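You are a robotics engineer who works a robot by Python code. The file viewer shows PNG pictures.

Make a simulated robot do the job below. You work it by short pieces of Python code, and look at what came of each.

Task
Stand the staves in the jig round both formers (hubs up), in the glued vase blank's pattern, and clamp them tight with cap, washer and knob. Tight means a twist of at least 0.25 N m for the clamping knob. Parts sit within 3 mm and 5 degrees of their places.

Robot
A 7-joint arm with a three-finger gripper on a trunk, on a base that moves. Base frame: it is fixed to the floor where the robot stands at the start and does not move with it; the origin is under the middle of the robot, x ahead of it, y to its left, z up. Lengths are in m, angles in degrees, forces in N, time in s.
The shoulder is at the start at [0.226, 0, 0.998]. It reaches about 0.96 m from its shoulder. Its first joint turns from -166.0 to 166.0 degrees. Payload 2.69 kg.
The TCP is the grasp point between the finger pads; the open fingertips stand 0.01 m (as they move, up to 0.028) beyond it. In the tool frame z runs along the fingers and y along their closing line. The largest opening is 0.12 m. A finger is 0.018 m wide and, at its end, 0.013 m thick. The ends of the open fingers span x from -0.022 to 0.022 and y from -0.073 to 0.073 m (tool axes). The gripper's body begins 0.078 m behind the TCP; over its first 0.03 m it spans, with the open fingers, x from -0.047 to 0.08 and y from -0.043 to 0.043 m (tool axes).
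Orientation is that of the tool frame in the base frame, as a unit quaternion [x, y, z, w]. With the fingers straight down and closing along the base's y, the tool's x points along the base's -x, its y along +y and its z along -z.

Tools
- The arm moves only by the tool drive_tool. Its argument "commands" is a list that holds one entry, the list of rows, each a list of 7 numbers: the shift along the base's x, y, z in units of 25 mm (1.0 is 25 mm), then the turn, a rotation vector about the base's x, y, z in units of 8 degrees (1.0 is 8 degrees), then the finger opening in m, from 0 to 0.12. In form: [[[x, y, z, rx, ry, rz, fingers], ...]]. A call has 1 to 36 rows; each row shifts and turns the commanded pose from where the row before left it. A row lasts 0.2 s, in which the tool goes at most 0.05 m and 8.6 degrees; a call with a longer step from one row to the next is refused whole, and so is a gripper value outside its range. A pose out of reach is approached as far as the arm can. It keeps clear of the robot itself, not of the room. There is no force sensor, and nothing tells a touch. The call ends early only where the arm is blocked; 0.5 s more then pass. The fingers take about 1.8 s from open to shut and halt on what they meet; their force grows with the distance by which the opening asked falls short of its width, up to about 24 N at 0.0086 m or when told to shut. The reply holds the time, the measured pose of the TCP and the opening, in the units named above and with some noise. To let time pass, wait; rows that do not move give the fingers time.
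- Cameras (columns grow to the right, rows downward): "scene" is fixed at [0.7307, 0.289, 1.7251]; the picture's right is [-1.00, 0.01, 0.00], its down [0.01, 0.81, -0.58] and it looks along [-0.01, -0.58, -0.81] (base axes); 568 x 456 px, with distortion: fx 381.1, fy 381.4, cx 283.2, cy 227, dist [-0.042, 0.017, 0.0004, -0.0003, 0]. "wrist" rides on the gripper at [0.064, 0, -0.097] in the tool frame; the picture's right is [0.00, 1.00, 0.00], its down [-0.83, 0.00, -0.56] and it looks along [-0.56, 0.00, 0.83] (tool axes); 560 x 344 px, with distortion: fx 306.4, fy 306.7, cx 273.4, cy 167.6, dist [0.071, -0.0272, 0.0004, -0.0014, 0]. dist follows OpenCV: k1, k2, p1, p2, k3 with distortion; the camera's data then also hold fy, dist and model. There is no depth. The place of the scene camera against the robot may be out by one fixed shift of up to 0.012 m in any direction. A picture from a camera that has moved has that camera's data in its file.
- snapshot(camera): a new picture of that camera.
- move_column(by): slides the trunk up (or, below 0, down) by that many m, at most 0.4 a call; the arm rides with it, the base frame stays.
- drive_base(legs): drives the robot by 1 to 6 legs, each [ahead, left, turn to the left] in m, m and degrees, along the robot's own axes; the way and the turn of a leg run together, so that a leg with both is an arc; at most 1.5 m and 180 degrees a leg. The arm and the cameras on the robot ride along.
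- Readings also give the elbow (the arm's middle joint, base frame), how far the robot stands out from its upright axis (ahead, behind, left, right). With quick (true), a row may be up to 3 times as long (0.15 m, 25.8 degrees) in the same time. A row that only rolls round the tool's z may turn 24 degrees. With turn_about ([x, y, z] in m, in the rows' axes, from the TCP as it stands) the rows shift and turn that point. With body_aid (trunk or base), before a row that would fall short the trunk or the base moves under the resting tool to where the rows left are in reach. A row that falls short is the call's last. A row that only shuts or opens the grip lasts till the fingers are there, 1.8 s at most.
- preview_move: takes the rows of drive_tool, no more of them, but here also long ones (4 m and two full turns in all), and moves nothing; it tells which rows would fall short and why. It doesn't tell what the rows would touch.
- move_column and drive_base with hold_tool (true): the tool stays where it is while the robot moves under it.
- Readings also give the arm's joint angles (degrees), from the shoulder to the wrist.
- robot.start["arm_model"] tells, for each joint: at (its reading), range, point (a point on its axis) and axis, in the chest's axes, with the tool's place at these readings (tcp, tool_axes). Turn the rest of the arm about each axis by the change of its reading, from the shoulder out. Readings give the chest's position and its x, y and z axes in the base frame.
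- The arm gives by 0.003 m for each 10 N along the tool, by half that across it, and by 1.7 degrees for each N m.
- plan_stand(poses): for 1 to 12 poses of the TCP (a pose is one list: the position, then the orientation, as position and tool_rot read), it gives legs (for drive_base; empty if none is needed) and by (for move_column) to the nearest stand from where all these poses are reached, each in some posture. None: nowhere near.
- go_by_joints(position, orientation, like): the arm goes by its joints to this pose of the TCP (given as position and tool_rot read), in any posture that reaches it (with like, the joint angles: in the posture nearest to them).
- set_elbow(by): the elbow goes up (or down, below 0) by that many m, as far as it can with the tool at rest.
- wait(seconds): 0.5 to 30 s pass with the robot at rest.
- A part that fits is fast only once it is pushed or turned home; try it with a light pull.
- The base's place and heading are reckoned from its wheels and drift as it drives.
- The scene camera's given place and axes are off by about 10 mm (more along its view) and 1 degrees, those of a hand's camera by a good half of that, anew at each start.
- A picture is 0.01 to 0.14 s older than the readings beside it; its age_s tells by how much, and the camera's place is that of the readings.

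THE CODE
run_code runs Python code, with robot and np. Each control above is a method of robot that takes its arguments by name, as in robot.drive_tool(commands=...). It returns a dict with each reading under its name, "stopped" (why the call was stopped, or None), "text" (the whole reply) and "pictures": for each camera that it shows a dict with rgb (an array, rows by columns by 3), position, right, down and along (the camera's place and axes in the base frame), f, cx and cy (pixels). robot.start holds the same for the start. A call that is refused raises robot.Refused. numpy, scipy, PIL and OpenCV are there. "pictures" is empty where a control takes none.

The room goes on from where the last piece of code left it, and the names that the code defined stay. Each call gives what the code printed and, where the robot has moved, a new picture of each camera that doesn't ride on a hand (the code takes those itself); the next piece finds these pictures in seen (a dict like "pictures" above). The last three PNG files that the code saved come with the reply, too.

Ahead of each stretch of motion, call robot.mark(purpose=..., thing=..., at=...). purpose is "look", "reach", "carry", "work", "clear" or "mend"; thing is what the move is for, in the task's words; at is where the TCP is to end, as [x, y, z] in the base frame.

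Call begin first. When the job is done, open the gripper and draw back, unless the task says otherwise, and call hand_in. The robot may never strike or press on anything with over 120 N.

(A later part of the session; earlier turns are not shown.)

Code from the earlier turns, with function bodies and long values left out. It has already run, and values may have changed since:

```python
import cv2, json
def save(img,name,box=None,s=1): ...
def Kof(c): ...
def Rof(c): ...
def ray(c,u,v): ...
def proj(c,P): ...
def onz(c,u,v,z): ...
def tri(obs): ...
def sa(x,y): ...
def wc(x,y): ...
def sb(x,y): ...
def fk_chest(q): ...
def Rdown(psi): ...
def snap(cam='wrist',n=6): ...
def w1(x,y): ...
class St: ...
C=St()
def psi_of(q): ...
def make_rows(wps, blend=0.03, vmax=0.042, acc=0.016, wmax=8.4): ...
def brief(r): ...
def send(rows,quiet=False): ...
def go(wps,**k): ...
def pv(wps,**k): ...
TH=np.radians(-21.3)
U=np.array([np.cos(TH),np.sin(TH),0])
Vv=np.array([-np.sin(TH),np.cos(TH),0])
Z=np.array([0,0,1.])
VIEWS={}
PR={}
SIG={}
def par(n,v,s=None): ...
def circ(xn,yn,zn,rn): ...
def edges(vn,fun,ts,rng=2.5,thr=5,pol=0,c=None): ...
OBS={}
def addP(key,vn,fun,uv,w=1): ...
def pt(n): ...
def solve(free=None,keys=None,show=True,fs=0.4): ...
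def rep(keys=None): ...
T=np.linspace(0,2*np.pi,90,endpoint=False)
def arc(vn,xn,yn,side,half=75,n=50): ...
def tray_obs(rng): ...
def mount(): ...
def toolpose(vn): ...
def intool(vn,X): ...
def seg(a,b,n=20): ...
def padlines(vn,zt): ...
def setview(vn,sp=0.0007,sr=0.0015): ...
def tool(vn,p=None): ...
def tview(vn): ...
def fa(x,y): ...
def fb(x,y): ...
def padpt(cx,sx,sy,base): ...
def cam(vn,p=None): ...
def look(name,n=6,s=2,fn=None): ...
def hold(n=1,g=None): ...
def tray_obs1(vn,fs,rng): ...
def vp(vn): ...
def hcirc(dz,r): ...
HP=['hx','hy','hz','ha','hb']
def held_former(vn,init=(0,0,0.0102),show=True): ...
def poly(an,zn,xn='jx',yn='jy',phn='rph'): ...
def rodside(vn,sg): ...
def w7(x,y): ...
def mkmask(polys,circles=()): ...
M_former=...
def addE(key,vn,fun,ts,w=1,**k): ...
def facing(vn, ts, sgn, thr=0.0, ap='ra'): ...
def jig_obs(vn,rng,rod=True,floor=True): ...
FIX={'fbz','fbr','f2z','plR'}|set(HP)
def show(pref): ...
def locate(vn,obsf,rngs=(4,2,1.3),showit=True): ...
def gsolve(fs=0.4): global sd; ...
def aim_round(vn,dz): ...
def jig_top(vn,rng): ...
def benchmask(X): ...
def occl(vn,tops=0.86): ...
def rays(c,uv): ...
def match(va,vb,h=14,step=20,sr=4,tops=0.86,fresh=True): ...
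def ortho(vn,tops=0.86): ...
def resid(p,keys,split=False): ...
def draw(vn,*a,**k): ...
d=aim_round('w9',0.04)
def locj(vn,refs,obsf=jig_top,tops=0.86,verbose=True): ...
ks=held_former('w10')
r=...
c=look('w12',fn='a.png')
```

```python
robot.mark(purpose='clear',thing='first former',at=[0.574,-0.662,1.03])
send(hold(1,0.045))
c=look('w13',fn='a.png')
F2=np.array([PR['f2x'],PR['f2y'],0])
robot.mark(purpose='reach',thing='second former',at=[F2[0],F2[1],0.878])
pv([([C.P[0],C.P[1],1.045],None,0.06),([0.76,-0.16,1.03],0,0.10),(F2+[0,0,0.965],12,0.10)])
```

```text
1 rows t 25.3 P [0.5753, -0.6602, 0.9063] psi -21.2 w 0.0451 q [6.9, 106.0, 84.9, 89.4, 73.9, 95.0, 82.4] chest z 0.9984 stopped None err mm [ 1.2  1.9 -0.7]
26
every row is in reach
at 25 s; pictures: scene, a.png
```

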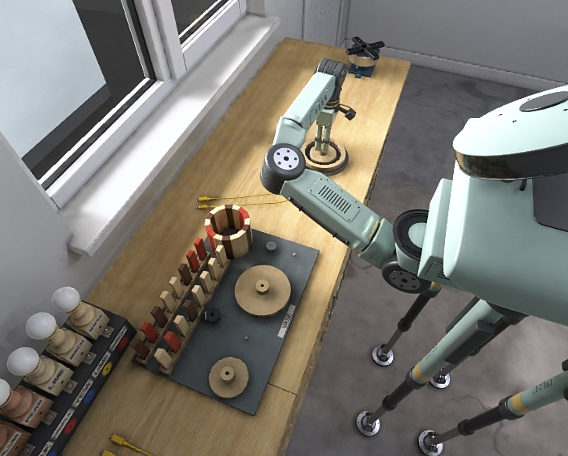

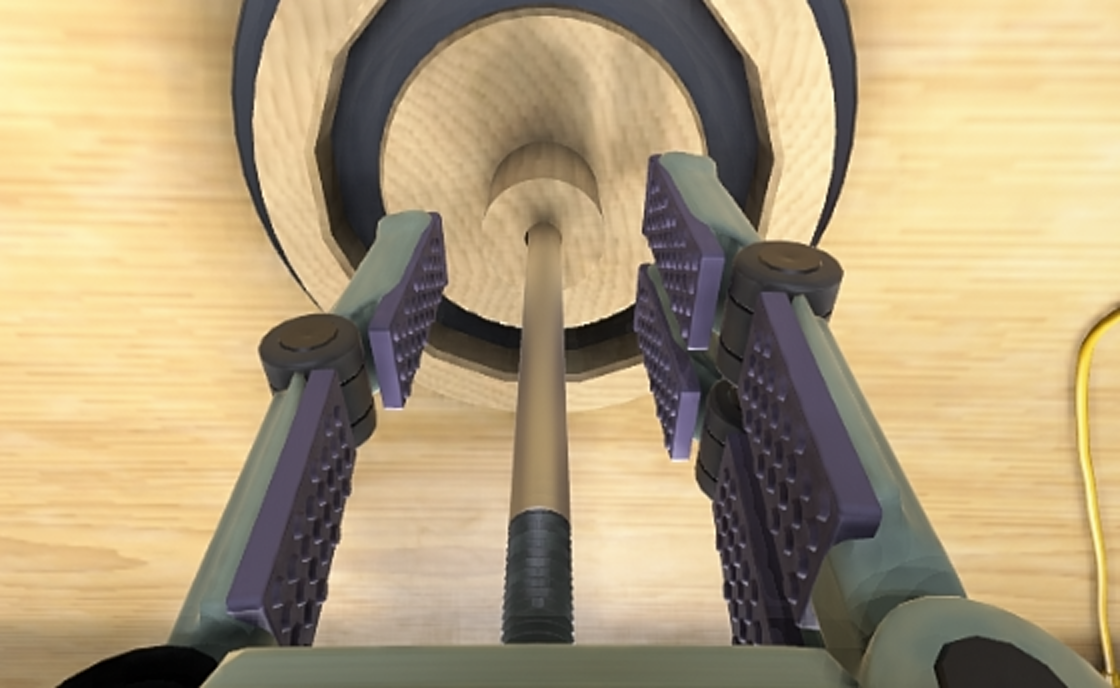

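```python
go([([C.P[0],C.P[1],1.05],None,0.06),([0.76,-0.16,1.03],0,0.11),(F2+[0,0,0.975],12,0.11)])
c=look('w14',fn='a.png')
M45=mkmask([[(378,210),(442,208),(450,285),(402,410),(378,410),(352,450),(305,650),(165,650),(262,385),(258,325),(332,310)],[(645,150),(715,152),(765,240),(845,255),(845,300),(965,595),(1120,640),(1120,688),(0,688),(0,650),(730,650),(695,480),(668,460),(632,330)]])
VIEWS['w13']['mask']=M45|mkmask([[(525,225),(562,225),(578,650),(498,650)]])
par('g1x',PR['jx']);par('g1y',PR['jy'])
def fj(dzf,rn): return lambda p,t: np.c_[p['g1x']+p[rn]*np.cos(t),p['g1y']+p[rn]*np.sin(t),np.full(len(t),p['jz']+dzf(p))]
def obs13(vn,rng):
    jig_obs(vn,rng,rod=False)
    addE('G1disc',vn,fj(lambda p:0.04-(p['f1z']-p['fdz']),'fdr'),T,rng=rng,thr=12)
locj('w13',['w9','w8','w1','w7'],obs13,tops=0.88)
m=VIEWS['w13']['mask'];VIEWS['w13']['mask']=M45
for sg in(1,-1): addE('Jrod%d'%sg,'w13',rodside('w13',sg),np.linspace(0.06,0.135,30),rng=2,thr=5,w=0.7)
VIEWS['w13']['mask']=m
gsolve();show(('j','r','cr','ct','w13','zb','f1','f2','g1'));rep([k for k in OBS if k[1]=='w13'])
draw('w13','b.png',(105,0,440,330),3)
```

```text
26 rows t 31.0 P [0.8466, 0.0635, 0.9761] psi 11.9 w 0.1098 q [-100.8, 107.1, 71.7, 101.3, 68.8, 103.7, 141.2] chest z 0.9981 stopped None err mm [-0.6 -0.2  1.1]
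w13.x=-0.0005(0.0) w13.y=-0.0012(0.0) w13.z=-0.0004(0.0) w13.a=-0.0003(0.1) w13.b=0.0007(0.3) w13.c=0.0004(0.2)
('Jbore', 'w13') 0  | ('Jbore2', 'w13') 27 med 0.01 mad 0.06 | ('Jfloor', 'w13') 22 med -0.08 mad 0.10 | ('Jout', 'w13') 58 med -0.05 mad 0.11 | ('G1disc', 'w13') 45 med 0.69 mad 0.70 | ('texw9', 'w13') 78 med -0.06 mad 0.11 | ('texw8', 'w13') 44 med -0.01 mad 0.13 | ('texw1', 'w13') 48 med 0.04 mad 0.24 | ('texw7', 'w13') 10 med 0.08 mad 0.08 | 
crx=0.0072(0.6) ctx=-0.0002(0.3) cry=0.0044(0.8) cty=0.0014(0.1) crz=-0.0053(1.0) ctz=-0.0044(0.7) f1x=0.8099(0.5) f1y=-0.0272(0.5) f1z=0.8666(0.9) f2x=0.8471(0.6) f2y=0.0636(0.7) f2z=0.8681(0.0) jx=0.5748(0.5) jy=-0.6611(0.4) jz=0.8327(1.0) rodz=0.9805(0.9) ringz=0.8483(0.9) ringR=0.0758(0.1) rph=-0.3898(7.2) ra=0.0603(0.1) rz=0.8464(0.9) rodr=0.0039(0.0) zb=0.8184(1.0) w13.x=-0.0005(0.3) w13.y=-0.0007(0.3) w13.z=0.0001(0.3) w13.a=-0.0000(0.5) w13.b=0.0001(0.6) w13.c=0.0005(0.6) g1x=0.5743(0.5) g1y=-0.6611(0.4)
('Jbore', 'w13') 0  | ('Jbore2', 'w13') 27 med 0.03 mad 0.06 | ('Jfloor', 'w13') 22 med -0.05 mad 0.08 | ('Jout', 'w13') 58 med -0.01 mad 0.11 | ('G1disc', 'w13') 45 med -0.02 mad 0.08 | ('texw9', 'w13') 78 med -0.02 mad 0.09 | ('texw8', 'w13') 44 med 0.00 mad 0.12 | ('texw1', 'w13') 48 med 0.04 mad 0.20 | ('texw7', 'w13') 10 med 0.06 mad 0.06 | ('Jrod1', 'w13') 30 med -0.05 mad 0.12 | ('Jrod-1', 'w13') 30 med -0.01 mad 0.10 |
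at 31 s; pictures: scene, a.png, b.png
```

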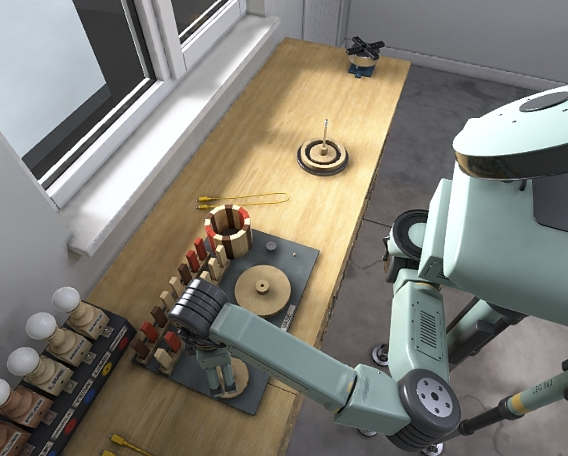

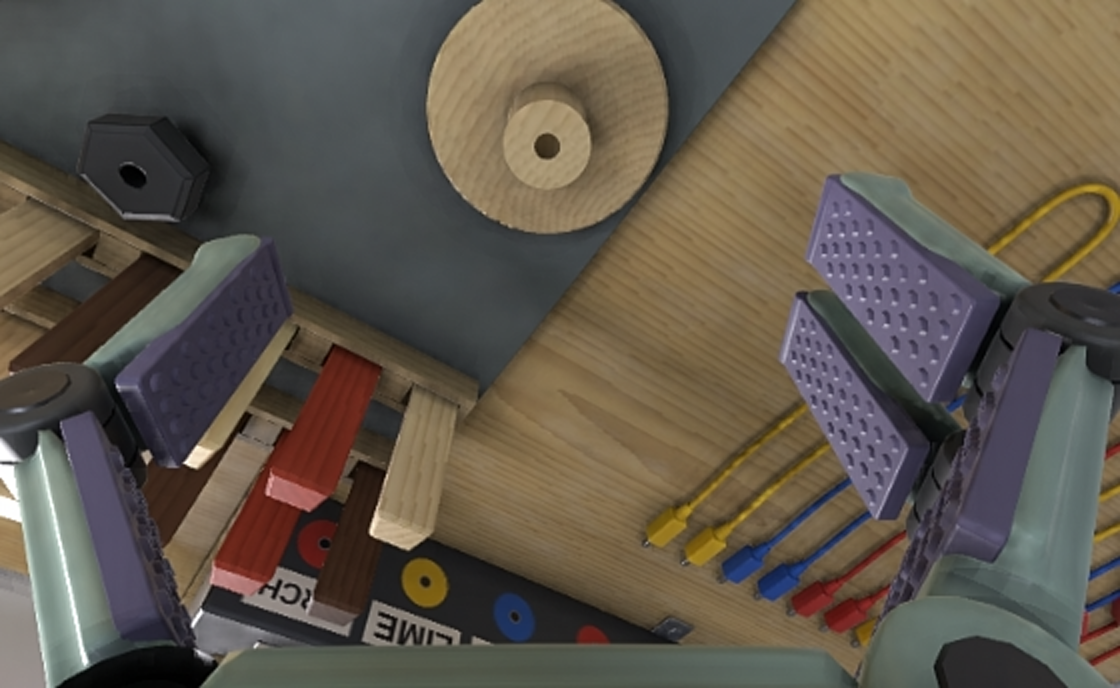

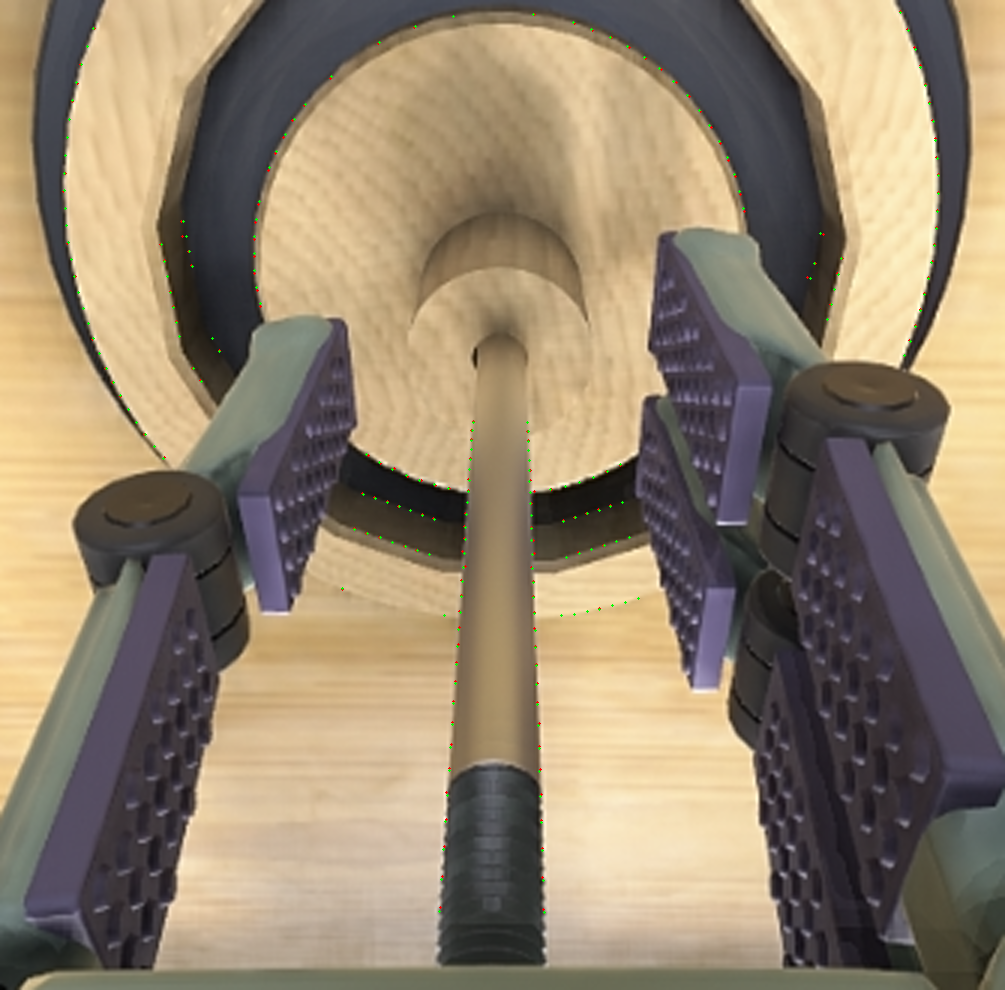

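```python
locate('w14',lambda v,rng:tray_obs1(v,['f2'],rng))
addP('kn','w14',pt('kn'),wc(133,175))
gsolve();show(('f2','w14','kn'))
F2=np.array([PR['f2x'],PR['f2y'],0])
go([(F2+[0,0,0.905],12,0.07,0.02),(F2+[0,0,0.878],12,0.046,0.012)])
c=look('w15')
locate('w15',lambda v,rng:tray_obs1(v,['f2'],rng))
P,R=tool('w15');h=R.T@(np.array([PR['f2x'],PR['f2y'],PR['f1z']])-P);print('hub top in tool',h)
assert np.abs(h[:2]).max()<0.002
send(hold(1,0.018))
robot.mark(purpose='carry',thing='second former',at=[0.5745,-0.661,0.923])
J=np.array([PR['jx'],PR['jy'],0])
go([(C.P+[0,0,0.06],None,None,0.02),([0.77,-0.12,1.0],0,None),(J+0.04*Vv+1.062*Z,-21.3,None),(J+[-0.0005,-0.0005,1.062],-21.3,None,0.02),(J+[-0.0005,-0.0005,1.040],None,None,0.008)],blend=0.02)
c=look('w16',fn='a.png');c['mask']=M_former
locj('w16',['w9','w8','w1'],tops=0.88)
ks=held_former('w16')
for k in ks: OBS.pop(k)
print('to go',aim_round('w16',0.04),'tool-cmd',tool('w16')[0]-C.P)
```

```text
w14.x=-0.0000(0.2) w14.y=0.0000(0.2) w14.z=0.0000(0.4) w14.a=0.0000(1.3) w14.b=0.0000(1.4) w14.c=0.0000(1.5)
('f2hole', 'w14') 23 med -0.07 mad 0.32 | ('f2hub', 'w14') 45 med 0.03 mad 0.23 | ('f2disc', 'w14') 50 med 0.05 mad 0.08 | 
f2x=0.8472(0.5) f2y=0.0638(0.5) f2z=0.8681(0.0) knx=0.8946(0.8) kny=-0.0815(0.5) knz=0.8525(1.2) w14.x=0.0000(0.4) w14.y=-0.0002(0.5) w14.z=-0.0001(0.5) w14.a=0.0007(1.3) w14.b=0.0002(1.4) w14.c=-0.0000(1.4)
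7 rows t 33.1 P [0.8479, 0.0634, 0.8762] psi 11.8 w 0.0456 q [-102.2, 99.7, 79.8, 108.4, 77.4, 96.4, 139.2] chest z 0.9981 stopped None err mm [ 0.7 -0.4 -1.8]
w15.x=0.0001(0.2) w15.y=0.0004(0.1) w15.z=0.0003(0.3) w15.a=-0.0001(1.3) w15.b=0.0000(1.2) w15.c=-0.0000(1.5)
('f2hole', 'w15') 23 med 0.05 mad 0.08 | ('f2hub', 'w15') 37 med -0.06 mad 0.06 | ('f2disc', 'w15') 33 med 0.04 mad 0.18 | 
hub top in tool [0.0005 0.0002 0.0102]
1 rows t 34.1 P [0.8462, 0.0637, 0.8791] psi 11.8 w 0.0293 q [-102.2, 99.7, 79.7, 108.3, 77.3, 96.5, 139.3] chest z 0.9981 stopped None err mm [-1.  -0.1  1.1]
29 rows t 40.3 P [0.5724, -0.6607, 1.0419] psi -21.3 w 0.0293 q [10.0, 117.9, 80.7, 76.7, 64.0, 104.1, 87.9] chest z 0.9986 stopped None err mm [-2.   1.   1.9]
w16.x=0.0011(0.0) w16.y=-0.0003(0.1) w16.z=-0.0009(0.0) w16.a=0.0007(0.1) w16.b=-0.0001(0.2) w16.c=-0.0002(0.1)
('Jbore', 'w16') 0  | ('Jbore2', 'w16') 0  | ('Jfloor', 'w16') 0  | ('Jout', 'w16') 25 med 0.05 mad 0.06 | ('texw9', 'w16') 388 med 0.01 mad 0.11 | ('texw8', 'w16') 212 med -0.01 mad 0.14 | ('texw1', 'w16') 172 med 0.01 mad 0.27 | 
hx=0.0001(0.1) hy=0.0000(0.0) hz=0.0120(0.2) ha=-0.0221(2.7) hb=-0.0061(2.0)
('Hhole', 'w16T') 30 med -0.06 mad 0.08 | ('Hhub', 'w16T') 50 med -0.06 mad 0.16 | ('Hdisc', 'w16T') 14 med 0.25 mad 0.32 | ('Hdisc2', 'w16T') 16 med 0.24 mad 0.31 | 
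to go [ 0.001  -0.0013 -0.0079] tool-cmd [-0.0008  0.001   0.0003]
at 40 s; pictures: scene, a.png
```

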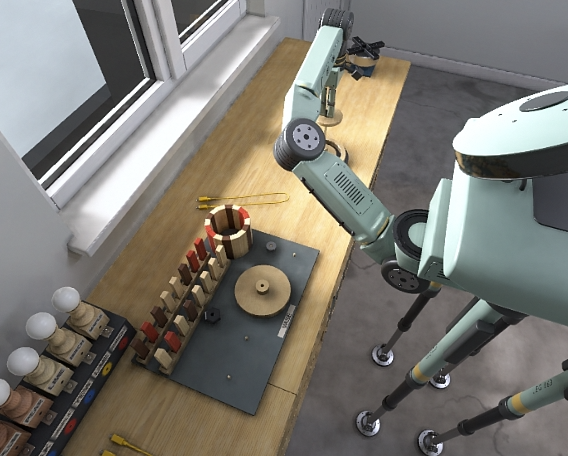

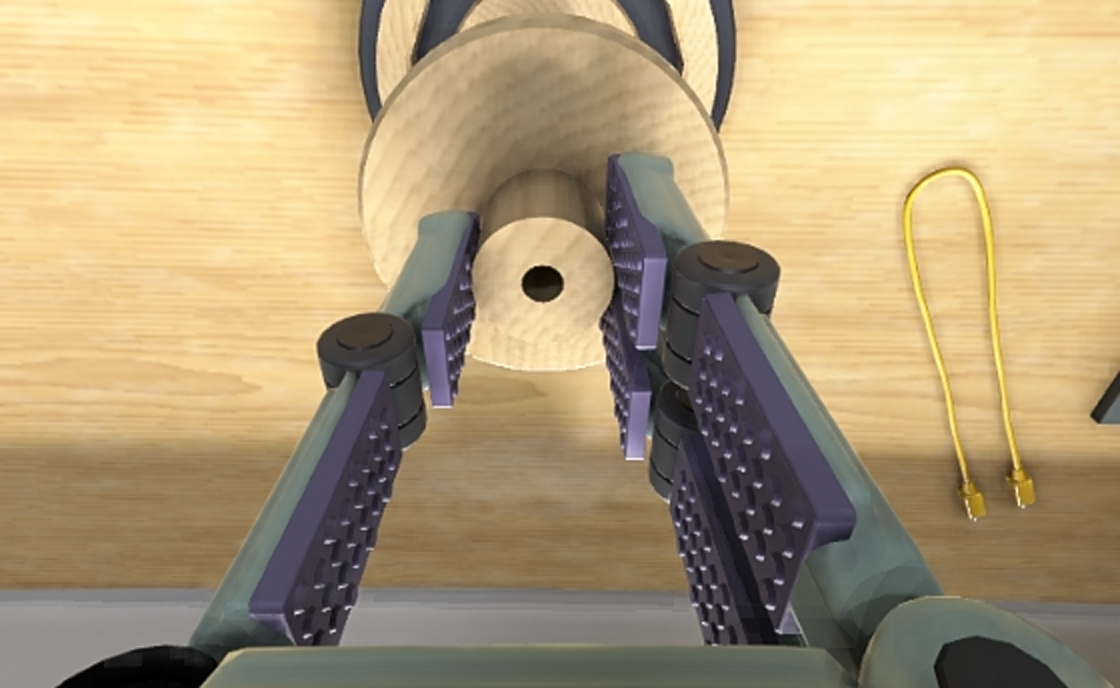

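```python
ks=held_former('w16',init=(0.0002,0.0001,0.0118))
draw('w16T','b.png',(160,0,390,210),5)
for k in ks: OBS.pop(k)
print('to go',aim_round('w16',0.04))
c2=snap('wrist',4)
a=cv2.cvtColor(c2['rgb'],cv2.COLOR_RGB2GRAY).astype(np.float32)[0:280,420:560];b=cv2.cvtColor(VIEWS['w16']['rgb'],cv2.COLOR_RGB2GRAY).astype(np.float32)[0:280,420:560]
print(cv2.findTransformECC(b,a,np.eye(2,3,dtype=np.float32),cv2.MOTION_TRANSLATION)[1][:,2], VIEWS['w16']['allpos'],c2['position'])
```

```text
hx=0.0001(0.1) hy=0.0000(0.0) hz=0.0120(0.2) ha=-0.0221(2.7) hb=-0.0062(2.0)
('Hhole', 'w16T') 30 med -0.06 mad 0.08 | ('Hhub', 'w16T') 50 med -0.05 mad 0.15 | ('Hdisc', 'w16T') 14 med 0.23 mad 0.36 | ('Hdisc2', 'w16T') 16 med 0.25 mad 0.31 | 
to go [ 0.001  -0.0013 -0.008 ]
[-0.0106 -0.0238] [[ 0.5137 -0.636   1.1365]
 [ 0.5137 -0.636   1.1365]
 [ 0.5137 -0.636   1.1365]
 [ 0.5137 -0.636   1.1365]
 [ 0.5137 -0.636   1.1365]
 [ 0.5137 -0.636   1.1365]] [ 0.5137 -0.636   1.1365]
at 40 s; pictures: b.png
```

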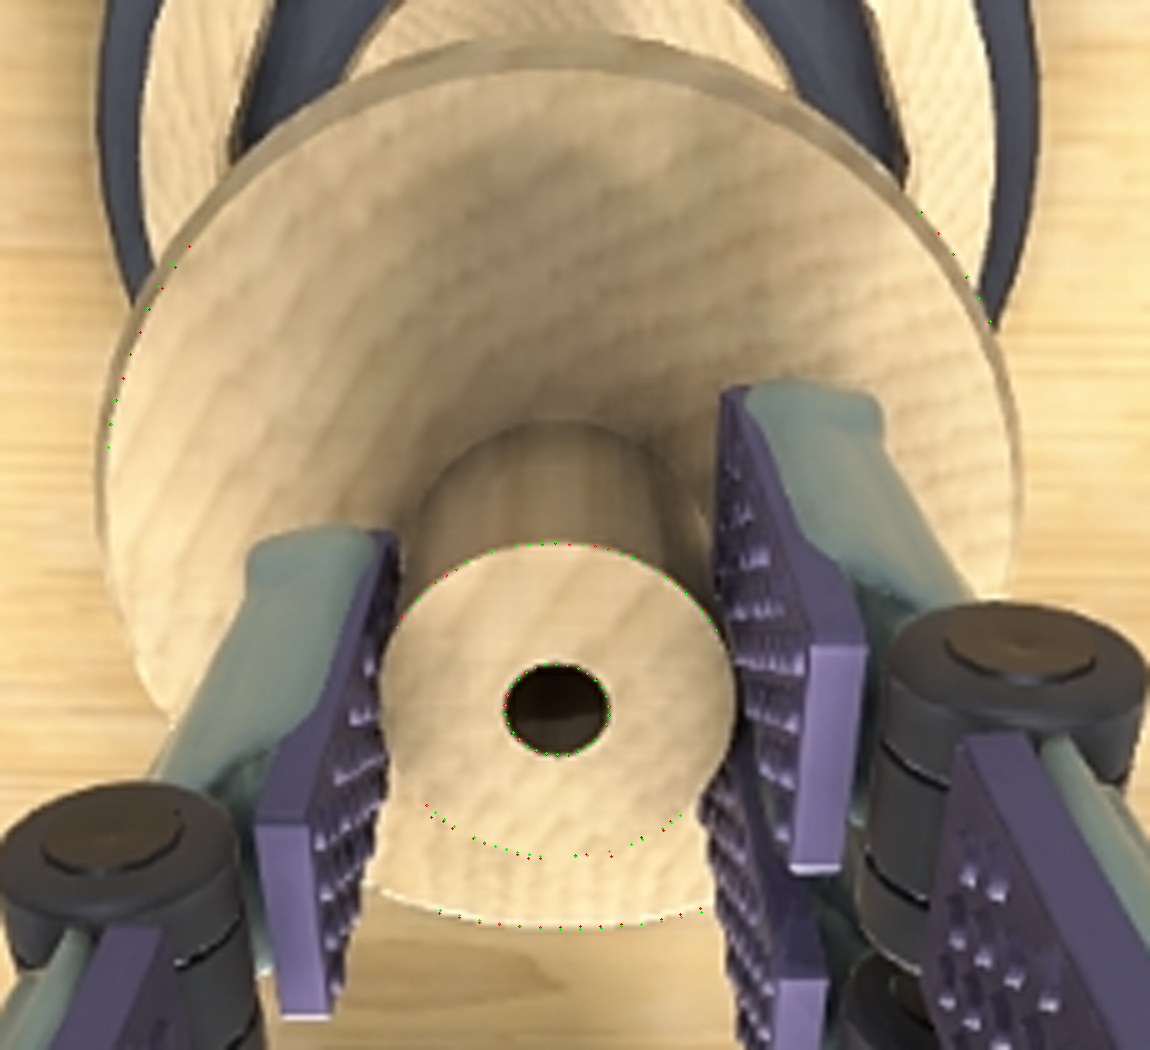

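```python
par('ftr',0.0432)
def held_former(vn,init=(0,0,0.0102),show=True,extra=()):
    v=vn+'T'
    for k,x in zip(HP,list(init)+[0,0]): par(k,x)
    SIG['ha']=(0,0.01);SIG['hb']=(0,0.01)
    dz=PR['f1z']-PR['fdz']
    for rng in (2.5,1.2,1.0):
        addE('Hhole',v,hcirc(0,'fir'),T[::3],rng=min(rng,2.5))
        addE('Hhub',v,hcirc(0,'fhr'),np.radians(np.r_[-60:61:4]),rng=rng,thr=4)
        addE('Hdisc',v,hcirc(dz,'fdr'),np.radians(np.r_[160:201:3]),rng=rng,thr=8)
        addE('Htop',v,hcirc(dz-0.0015,'ftr'),np.radians(np.r_[-70:61:3]),rng=min(rng,1.2),thr=5)
        ks=[k for k in OBS if k[1]==v and k[0][0]=='H'];solve(HP+list(extra),ks,show=show and rng<1.1,fs=rng/3)
    if show: rep(ks)
    return ks
FIX|={'ftr'}
for k in held_former('w9',extra=['ftr']): OBS.pop(k)
ks=held_former('w16',init=(0.0002,0.0001,0.0118))
draw('w16T','b.png',(160,0,390,210),5)
for k in ks: OBS.pop(k)
d=aim_round('w16',0.04);print('to go',d)
```

```text
hx=-0.0005(0.2) hy=0.0002(0.0) hz=0.0103(0.5) ha=0.0023(2.3) hb=-0.0038(2.9) ftr=0.0440(0.2)
('Hhole', 'w9T') 30 med -0.02 mad 0.10 | ('Hhub', 'w9T') 31 med 0.01 mad 0.02 | ('Hdisc', 'w9T') 14 med -0.04 mad 0.16 | ('Htop', 'w9T') 44 med 0.01 mad 0.12 | 
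hx=0.0005(0.1) hy=-0.0000(0.0) hz=0.0113(0.1) ha=-0.0019(2.2) hb=-0.0011(1.5)
('Hhole', 'w16T') 30 med -0.01 mad 0.06 | ('Hhub', 'w16T') 31 med 0.00 mad 0.01 | ('Hdisc', 'w16T') 14 med 0.01 mad 0.11 | ('Htop', 'w16T') 44 med 0.01 mad 0.12 | 
to go [ 0.0019 -0.0007 -0.0087]
at 40 s; pictures: b.png
```

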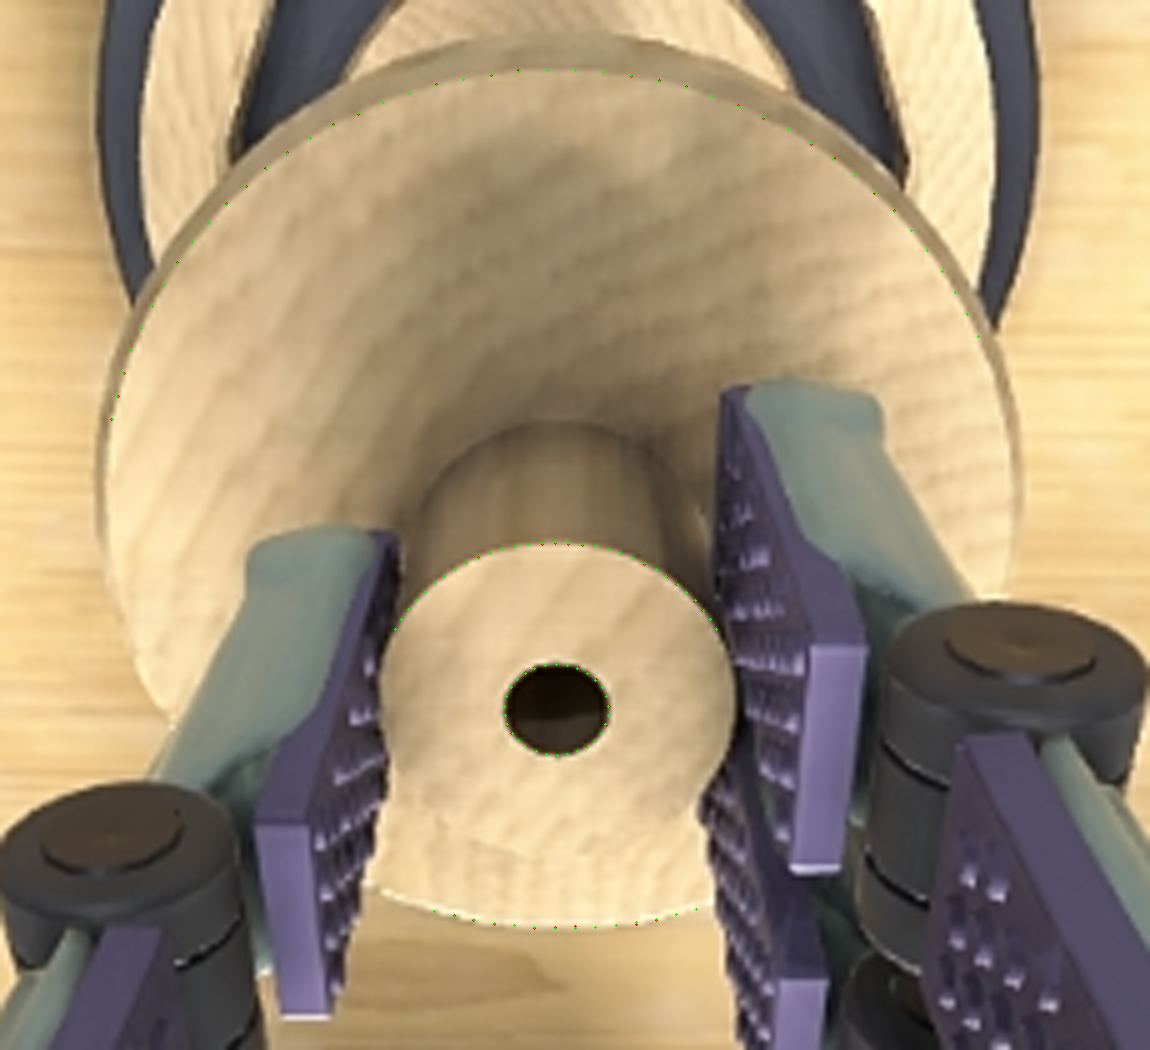

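```python
go([(C.P+[0.0014,-0.0002,-0.0068],None,None,0.003)],blend=0)
c=look('w17');c['mask']=M_former
locj('w17',['w9','w8','w1'],tops=0.88,verbose=False)
d=aim_round('w17',0.04);print('to go',d,'tool-cmd',tool('w17')[0]-C.P)
```

```text
3 rows t 41.2 P [0.576, -0.6599, 1.033] psi -21.3 w 0.0293 q [9.6, 117.3, 80.9, 77.6, 64.4, 103.4, 87.7] chest z 0.9986 stopped None err mm [ 0.2  2.  -0.2]
to go [ 0.0006 -0.0006 -0.0006] tool-cmd [-0.0009  0.0011 -0.0009]
at 41 s; pictures: scene
```

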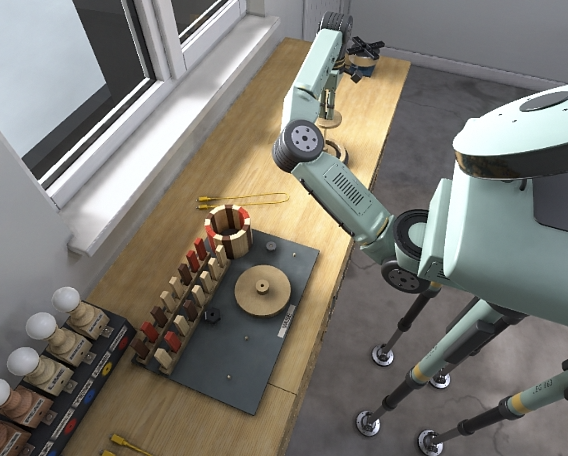

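```python
r=go([(C.P+[0.0006,-0.0006,-0.0005],None,None,0.002),(C.P+[0.0006,-0.0006,-0.007],None,None,0.003)],blend=0)
if r['position'][2]-C.P[2]<0.0022:
    r=go([([C.P[0]-0.0004,C.P[1]-0.0003,0.94],None,None,0.014),([C.P[0]-0.0005,C.P[1]-0.0004,0.924],None,None,0.006)],blend=0)
c=look('w18',fn='a.png');c['mask']=M_former
```

```text
3 rows t 42.0 P [0.5762, -0.6619, 1.0255] psi -21.3 w 0.0293 q [9.4, 116.8, 81.2, 78.2, 64.7, 102.8, 87.6] chest z 0.9986 stopped None err mm [-0.2  0.6 -0.7]
10 rows t 44.5 P [0.5744, -0.6621, 0.9246] psi -21.3 w 0.0293 q [6.7, 110.4, 86.8, 88.2, 69.6, 93.3, 84.0] chest z 0.9985 stopped None err mm [-1.5  0.8  0.6]
at 44 s; pictures: scene, a.png
```

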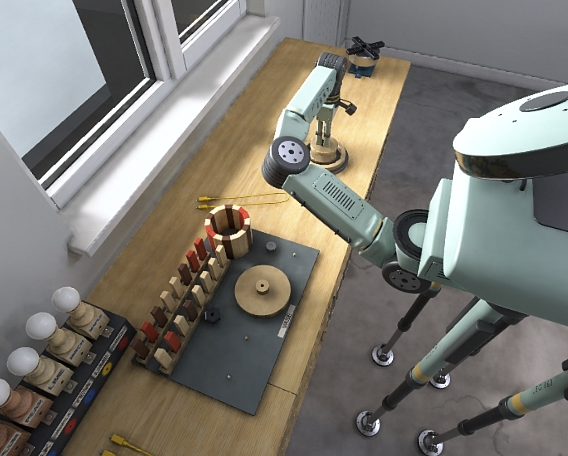

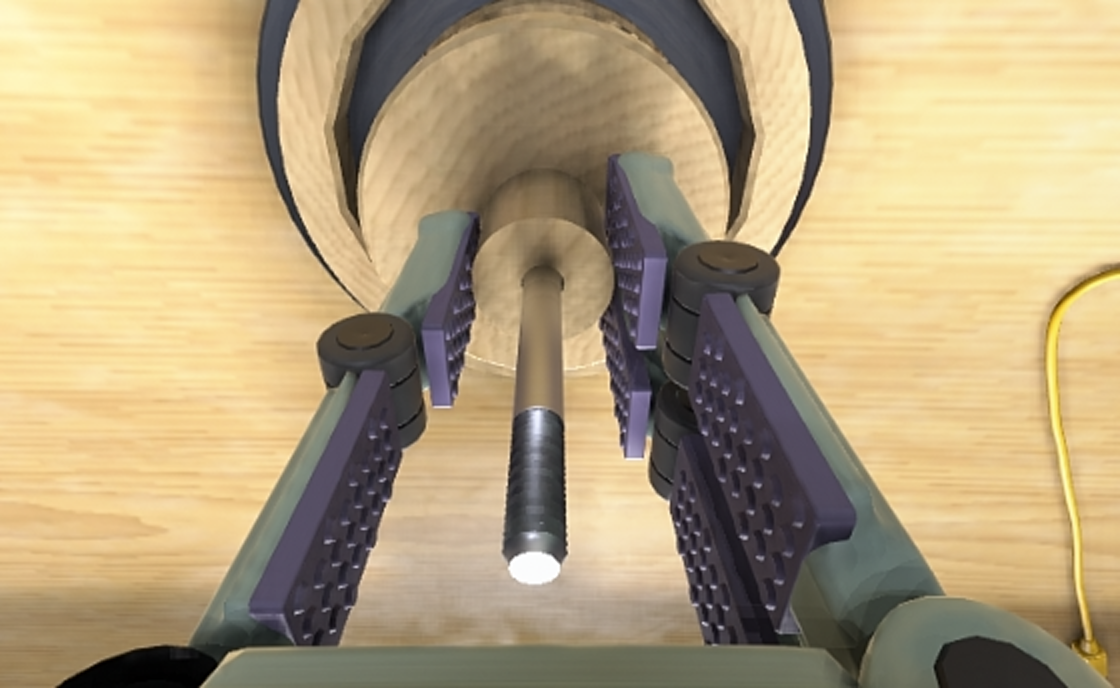

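```python
def a2(x,y): return (105+(x+.5)/6-.5,120+(y+.5)/6-.5)
def b2(x,y): return (250+(x+.5)/6-.5,150+(y+.5)/6-.5)
c2=cam('w2');c14=cam('w14')
X,e=tri([(c2,*b2(893,906)),(c14,*wc(410,550))]);print(X,e)
X,e=tri([(c2,*b2(722,838)),(c14,*wc(309,511))]);print(X,e)
zt=X[2]
def uvz(P): return np.array([P@U,P@Vv,P[2]])
for q in [a2(190,398),a2(342,461),a2(303,507),a2(184,468),a2(76,676),a2(208,719),a2(174,761),a2(69,724),b2(849,834),b2(948,874),b2(893,906),b2(815,874)]: print(uvz(onz(c2,*q,zt)))
save(VIEWS['w14']['rgb'],'a.png',(90,150,250,320),6)
```

```text
[0.9983 0.0405 0.9213] [array([0. , 0.1]), array([ 0. , -0.2])]
[0.9821 0.002  0.922 ] [array([-0.,  0.]), array([ 0., -0.])]
[0.8976 0.0942 0.922 ]
[0.8986 0.1162 0.922 ]
[0.9098 0.114  0.922 ]
[0.9107 0.097  0.922 ]
[0.9602 0.0941 0.922 ]
[0.9602 0.1146 0.922 ]
[0.9723 0.1126 0.922 ]
[0.9715 0.0958 0.922 ]
[0.9017 0.3776 0.922 ]
[0.9017 0.4011 0.922 ]
[0.9145 0.3992 0.922 ]
[0.9141 0.3802 0.922 ]
at 44 s; pictures: a.png
```

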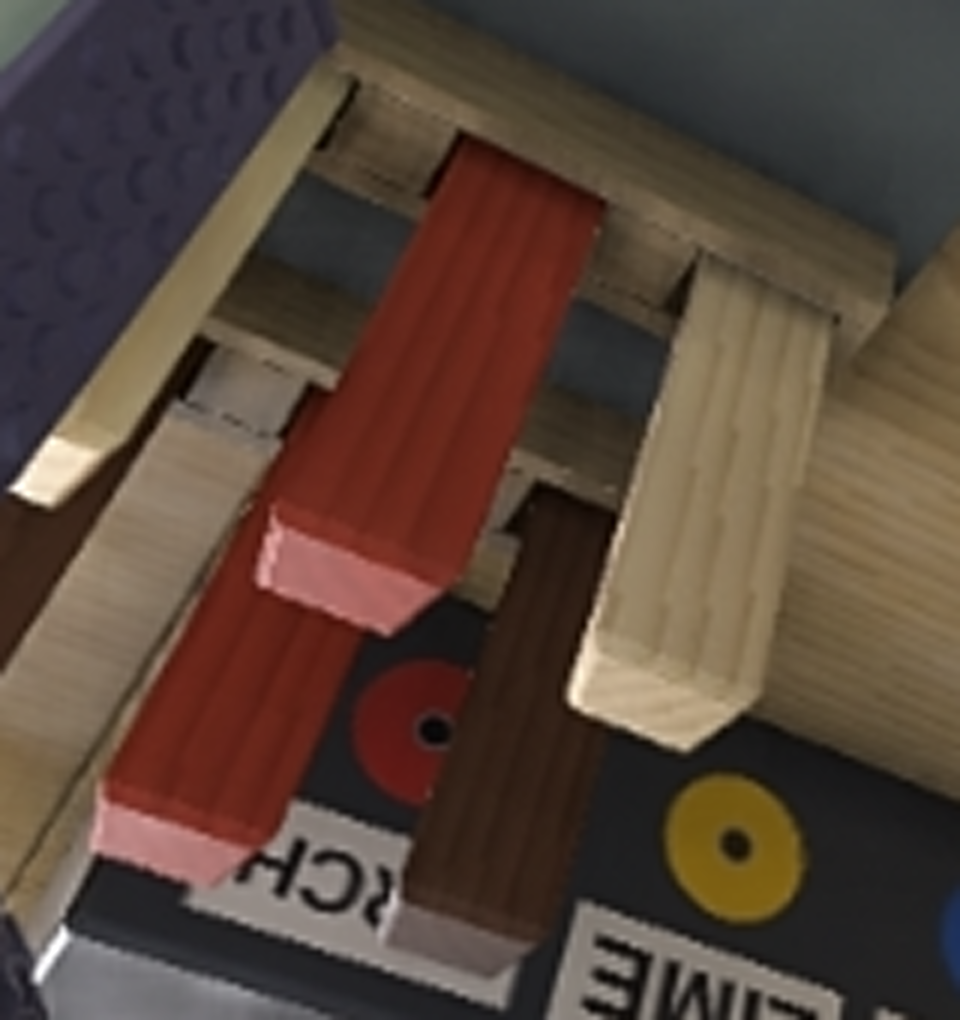

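```python
par('blx',0.872);par('bly',-0.315);par('blz',0.915);par('blph',TH);par('blo',0.0595);par('bli',0.046)
def blv(k,an): return lambda p:np.array([p['blx']+p[an]/np.cos(np.pi/16)*np.cos(p['blph']+k*np.pi/8),p['bly']+p[an]/np.cos(np.pi/16)*np.sin(p['blph']+k*np.pi/8),p['blz']])
def c7(x,y): return (430+(x+.5)/5-.5,80+(y+.5)/5-.5)
def sbl(x,y): return (190+(x+.5)/12-.5,190+(y+.5)/12-.5)
for k,an,vn,uv in [(11.5,'blo','w7',c7(303,828)),(10.5,'blo','w7',c7(401,752)),(9.5,'blo','w7',c7(526,692)),(12.5,'blo','w7',c7(262,902)),(13.5,'blo','w7',c7(266,968)),(12.5,'bli','w7',c7(329,902)),(11.5,'bli','w7',c7(364,836)),(9.5,'bli','w7',c7(534,735)),(16.5,'blo','w7',c7(502,1051)),(16.5,'bli','w7',c7(513,1015)),(15.5,'bli','w7',c7(432,1012)),
  (12.5,'blo','s0',sbl(515,178)),(13.5,'blo','s0',sbl(416,178)),(4.5,'blo','s0',sbl(385,603)),(5.5,'blo','s0',sbl(482,599)),(1.5,'blo','s0',sbl(178,430)),(9.5,'blo','s0',sbl(720,335)),(8.5,'blo','s0',sbl(718,420)),(0.5,'blo','s0',sbl(183,347)),
  (8.5,'blo','w2',wc(61,210)),(7.5,'blo','w2',wc(134,241)),(8.5,'bli','w2',wc(63,243)),(7.5,'bli','w2',wc(119,265))]:
    addP('bl%s%s'%(an,k),vn,blv(k,an),uv,0.7)
BL=['blx','bly','blz','blph','blo','bli'];ks=[k for k in OBS if k[0].startswith('bl')]
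solve(BL,ks,fs=2);rep(ks);print(uvz(np.array([PR['blx'],PR['bly'],PR['blz']])),np.degrees(PR['blph']))
for k in ks: OBS.pop(k)
FIX|=set(BL)
for vn in('s0','w7'):
    c=cam(vn);X=np.array([[PR['blx']+0.053*np.cos(PR['blph']+k*np.pi/8),PR['bly']+0.053*np.sin(PR['blph']+k*np.pi/8),PR['blz']] for k in range(16)])
    print([(k,tuple(int(x) for x in VIEWS[vn]['rgb'][int(round(v)),int(round(u))])) for k,(u,v) in enumerate(proj(c,X)) if u<559])
```

```text
blx=0.8664(0.3) bly=-0.3145(0.2) blz=0.9210(0.3) blph=-0.3873(4.2) blo=0.0592(0.3) bli=0.0463(0.3)
('blblo11.5', 'w7') 2 [ 0.43 -0.03] | ('blblo10.5', 'w7') 2 [-0.46  0.13] | ('blblo9.5', 'w7') 2 [-0.01  0.06] | ('blblo12.5', 'w7') 2 [-0.03  0.25] | ('blblo13.5', 'w7') 2 [-0.04  0.29] | ('blbli12.5', 'w7') 2 [-0.01 -0.65] | ('blbli11.5', 'w7') 2 [0.23 0.27] | ('blbli9.5', 'w7') 2 [ 0.48 -0.03] | ('blblo16.5', 'w7') 2 [-0.37 -0.25] | ('blbli16.5', 'w7') 2 [ 0.23 -0.2 ] | ('blbli15.5', 'w7') 2 [-0.2  -0.09] | ('blblo12.5', 's0') 2 [-0.14 -0.17] | ('blblo13.5', 's0') 2 [-0.34 -0.06] | ('blblo4.5', 's0') 2 [-0.69 -0.03] | ('blblo5.5', 's0') 2 [0.05 0.09] | ('blblo1.5', 's0') 2 [-0.24 -0.06] | ('blblo9.5', 's0') 2 [-0.41 -0.03] | ('blblo8.5', 's0') 2 [-0.47 -0.06] | ('blblo0.5', 's0') 2 [ 0.06 -0.15] | ('blblo8.5', 'w2') 2 [-0.3  -0.13] | ('blblo7.5', 'w2') 2 [-0.2  -0.05] | ('blbli8.5', 'w2') 2 [ 0.23 -0.34] | ('blbli7.5', 'w2') 2 [ 0.18 -0.01] | 
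[0.9215 0.0217 0.921 ] -22.19324558367818
[(0, (139, 98, 76)), (1, (251, 248, 217)), (2, (220, 91, 70)), (3, (218, 90, 70)), (4, (252, 242, 202)), (5, (128, 91, 74)), (6, (251, 249, 219)), (7, (253, 250, 215)), (8, (133, 94, 78)), (9, (252, 250, 222)), (10, (229, 97, 75)), (11, (217, 89, 68)), (12, (255, 253, 225)), (13, (139, 100, 78)), (14, (254, 248, 212)), (15, (255, 252, 225))]
[(0, (145, 109, 93)), (1, (247, 245, 220)), (9, (247, 245, 218)), (10, (228, 96, 71)), (11, (223, 95, 74)), (12, (249, 249, 226)), (13, (144, 106, 86)), (14, (246, 243, 212)), (15, (248, 248, 224))]
at 44 s; pictures: none, as the robot has not moved
```

```python
def W(u,v,z): return U*u+Vv*v+Z*z
robot.mark(purpose='clear',thing='second former',at=[0.575,-0.662,1.04])
send(hold(1,0.042))
c=look('w19',fn='b.png');c['mask']=M45|mkmask([[(515,255),(570,255),(572,590),(498,590)]])
robot.mark(purpose='reach',thing='stave 1 (light)',at=W(0.904,0.105,0.9355).tolist())
go([([C.P[0],C.P[1],1.05],None,0.042),(W(0.89,0.05,1.02),62,0.042),(W(0.904,0.105,1.0),67.7,0.042),(W(0.904,0.105,0.965),67.7,0.042,0.012)])
c=look('w20',fn='a.png')
```

```text
1 rows t 45.2 P [0.5745, -0.6623, 0.9242] psi -21.3 w 0.0426 q [6.7, 110.3, 86.9, 88.2, 69.6, 93.3, 84.1] chest z 0.9985 stopped None err mm [-1.4  0.6  0.2]
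22 rows t 50.0 P [0.8807, -0.2292, 0.9657] psi 67.4 w 0.0426 q [-65.2, 109.7, 74.6, 102.8, 66.9, 99.8, 49.3] chest z 0.9949 stopped None err mm [0.3 1.4 0.7]
at 50 s; pictures: scene, b.png, a.png
```

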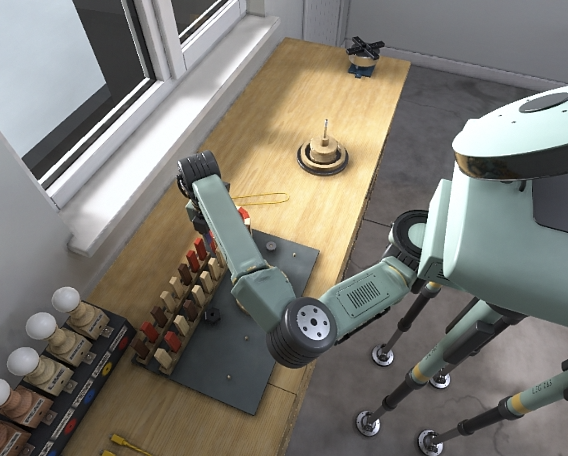

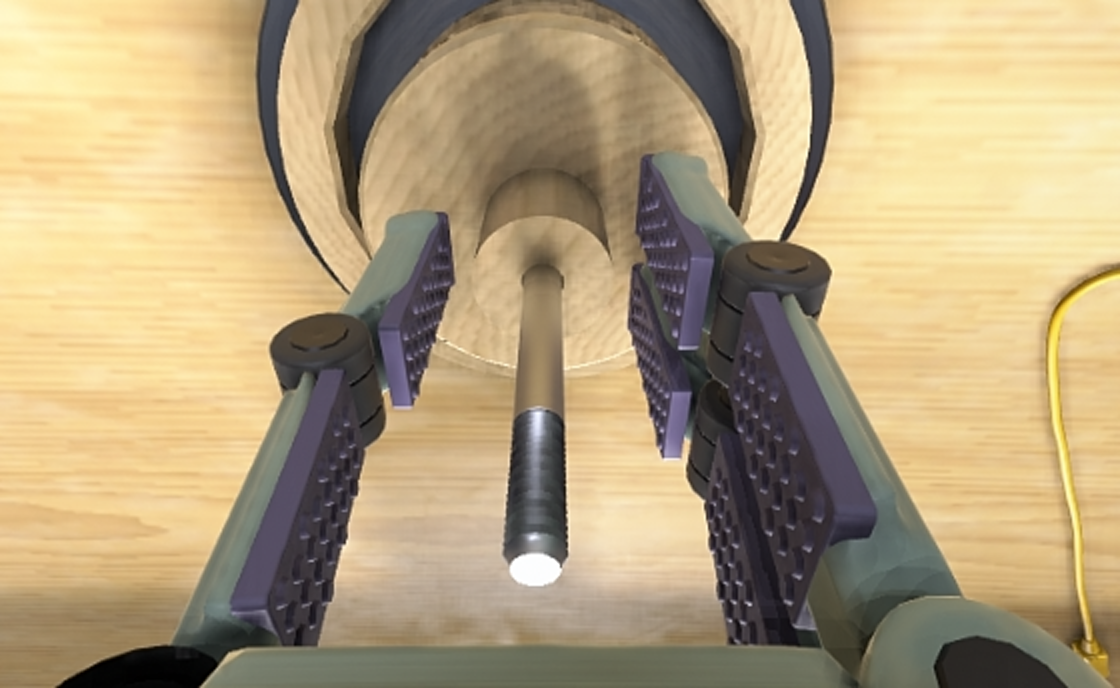

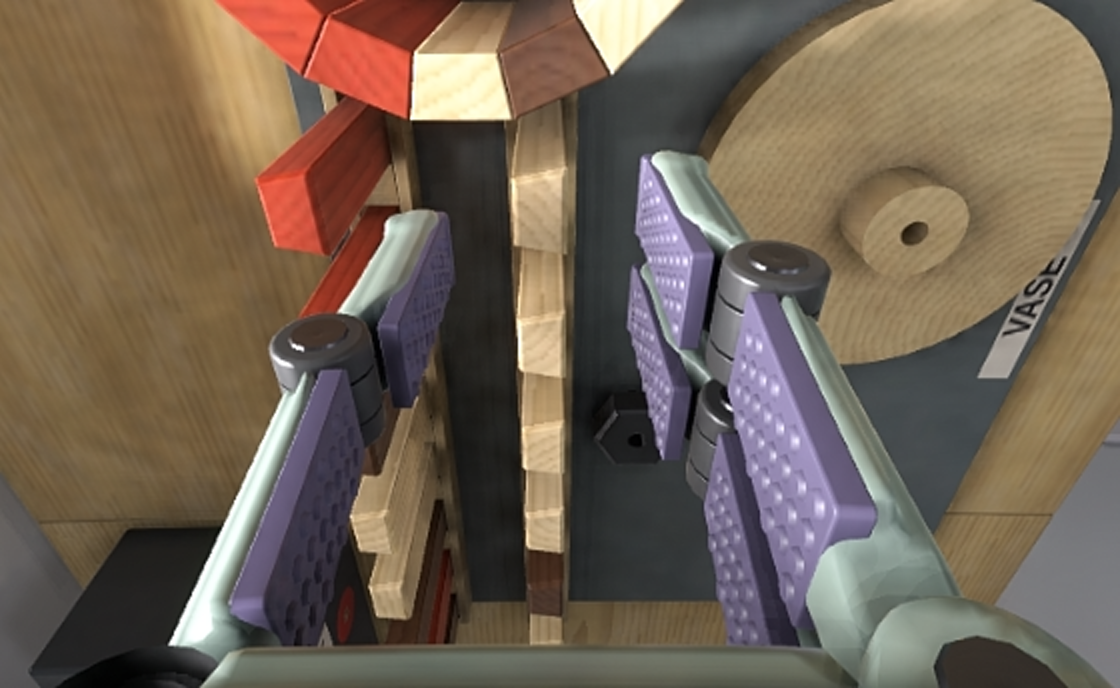

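```python
save(VIEWS['w20']['rgb'],'a.png',(235,45,305,205),7)
save(VIEWS['w20']['rgb'],'b.png',(115,25,215,145),8)
```

```text
at 50 s; pictures: a.png, b.png
```

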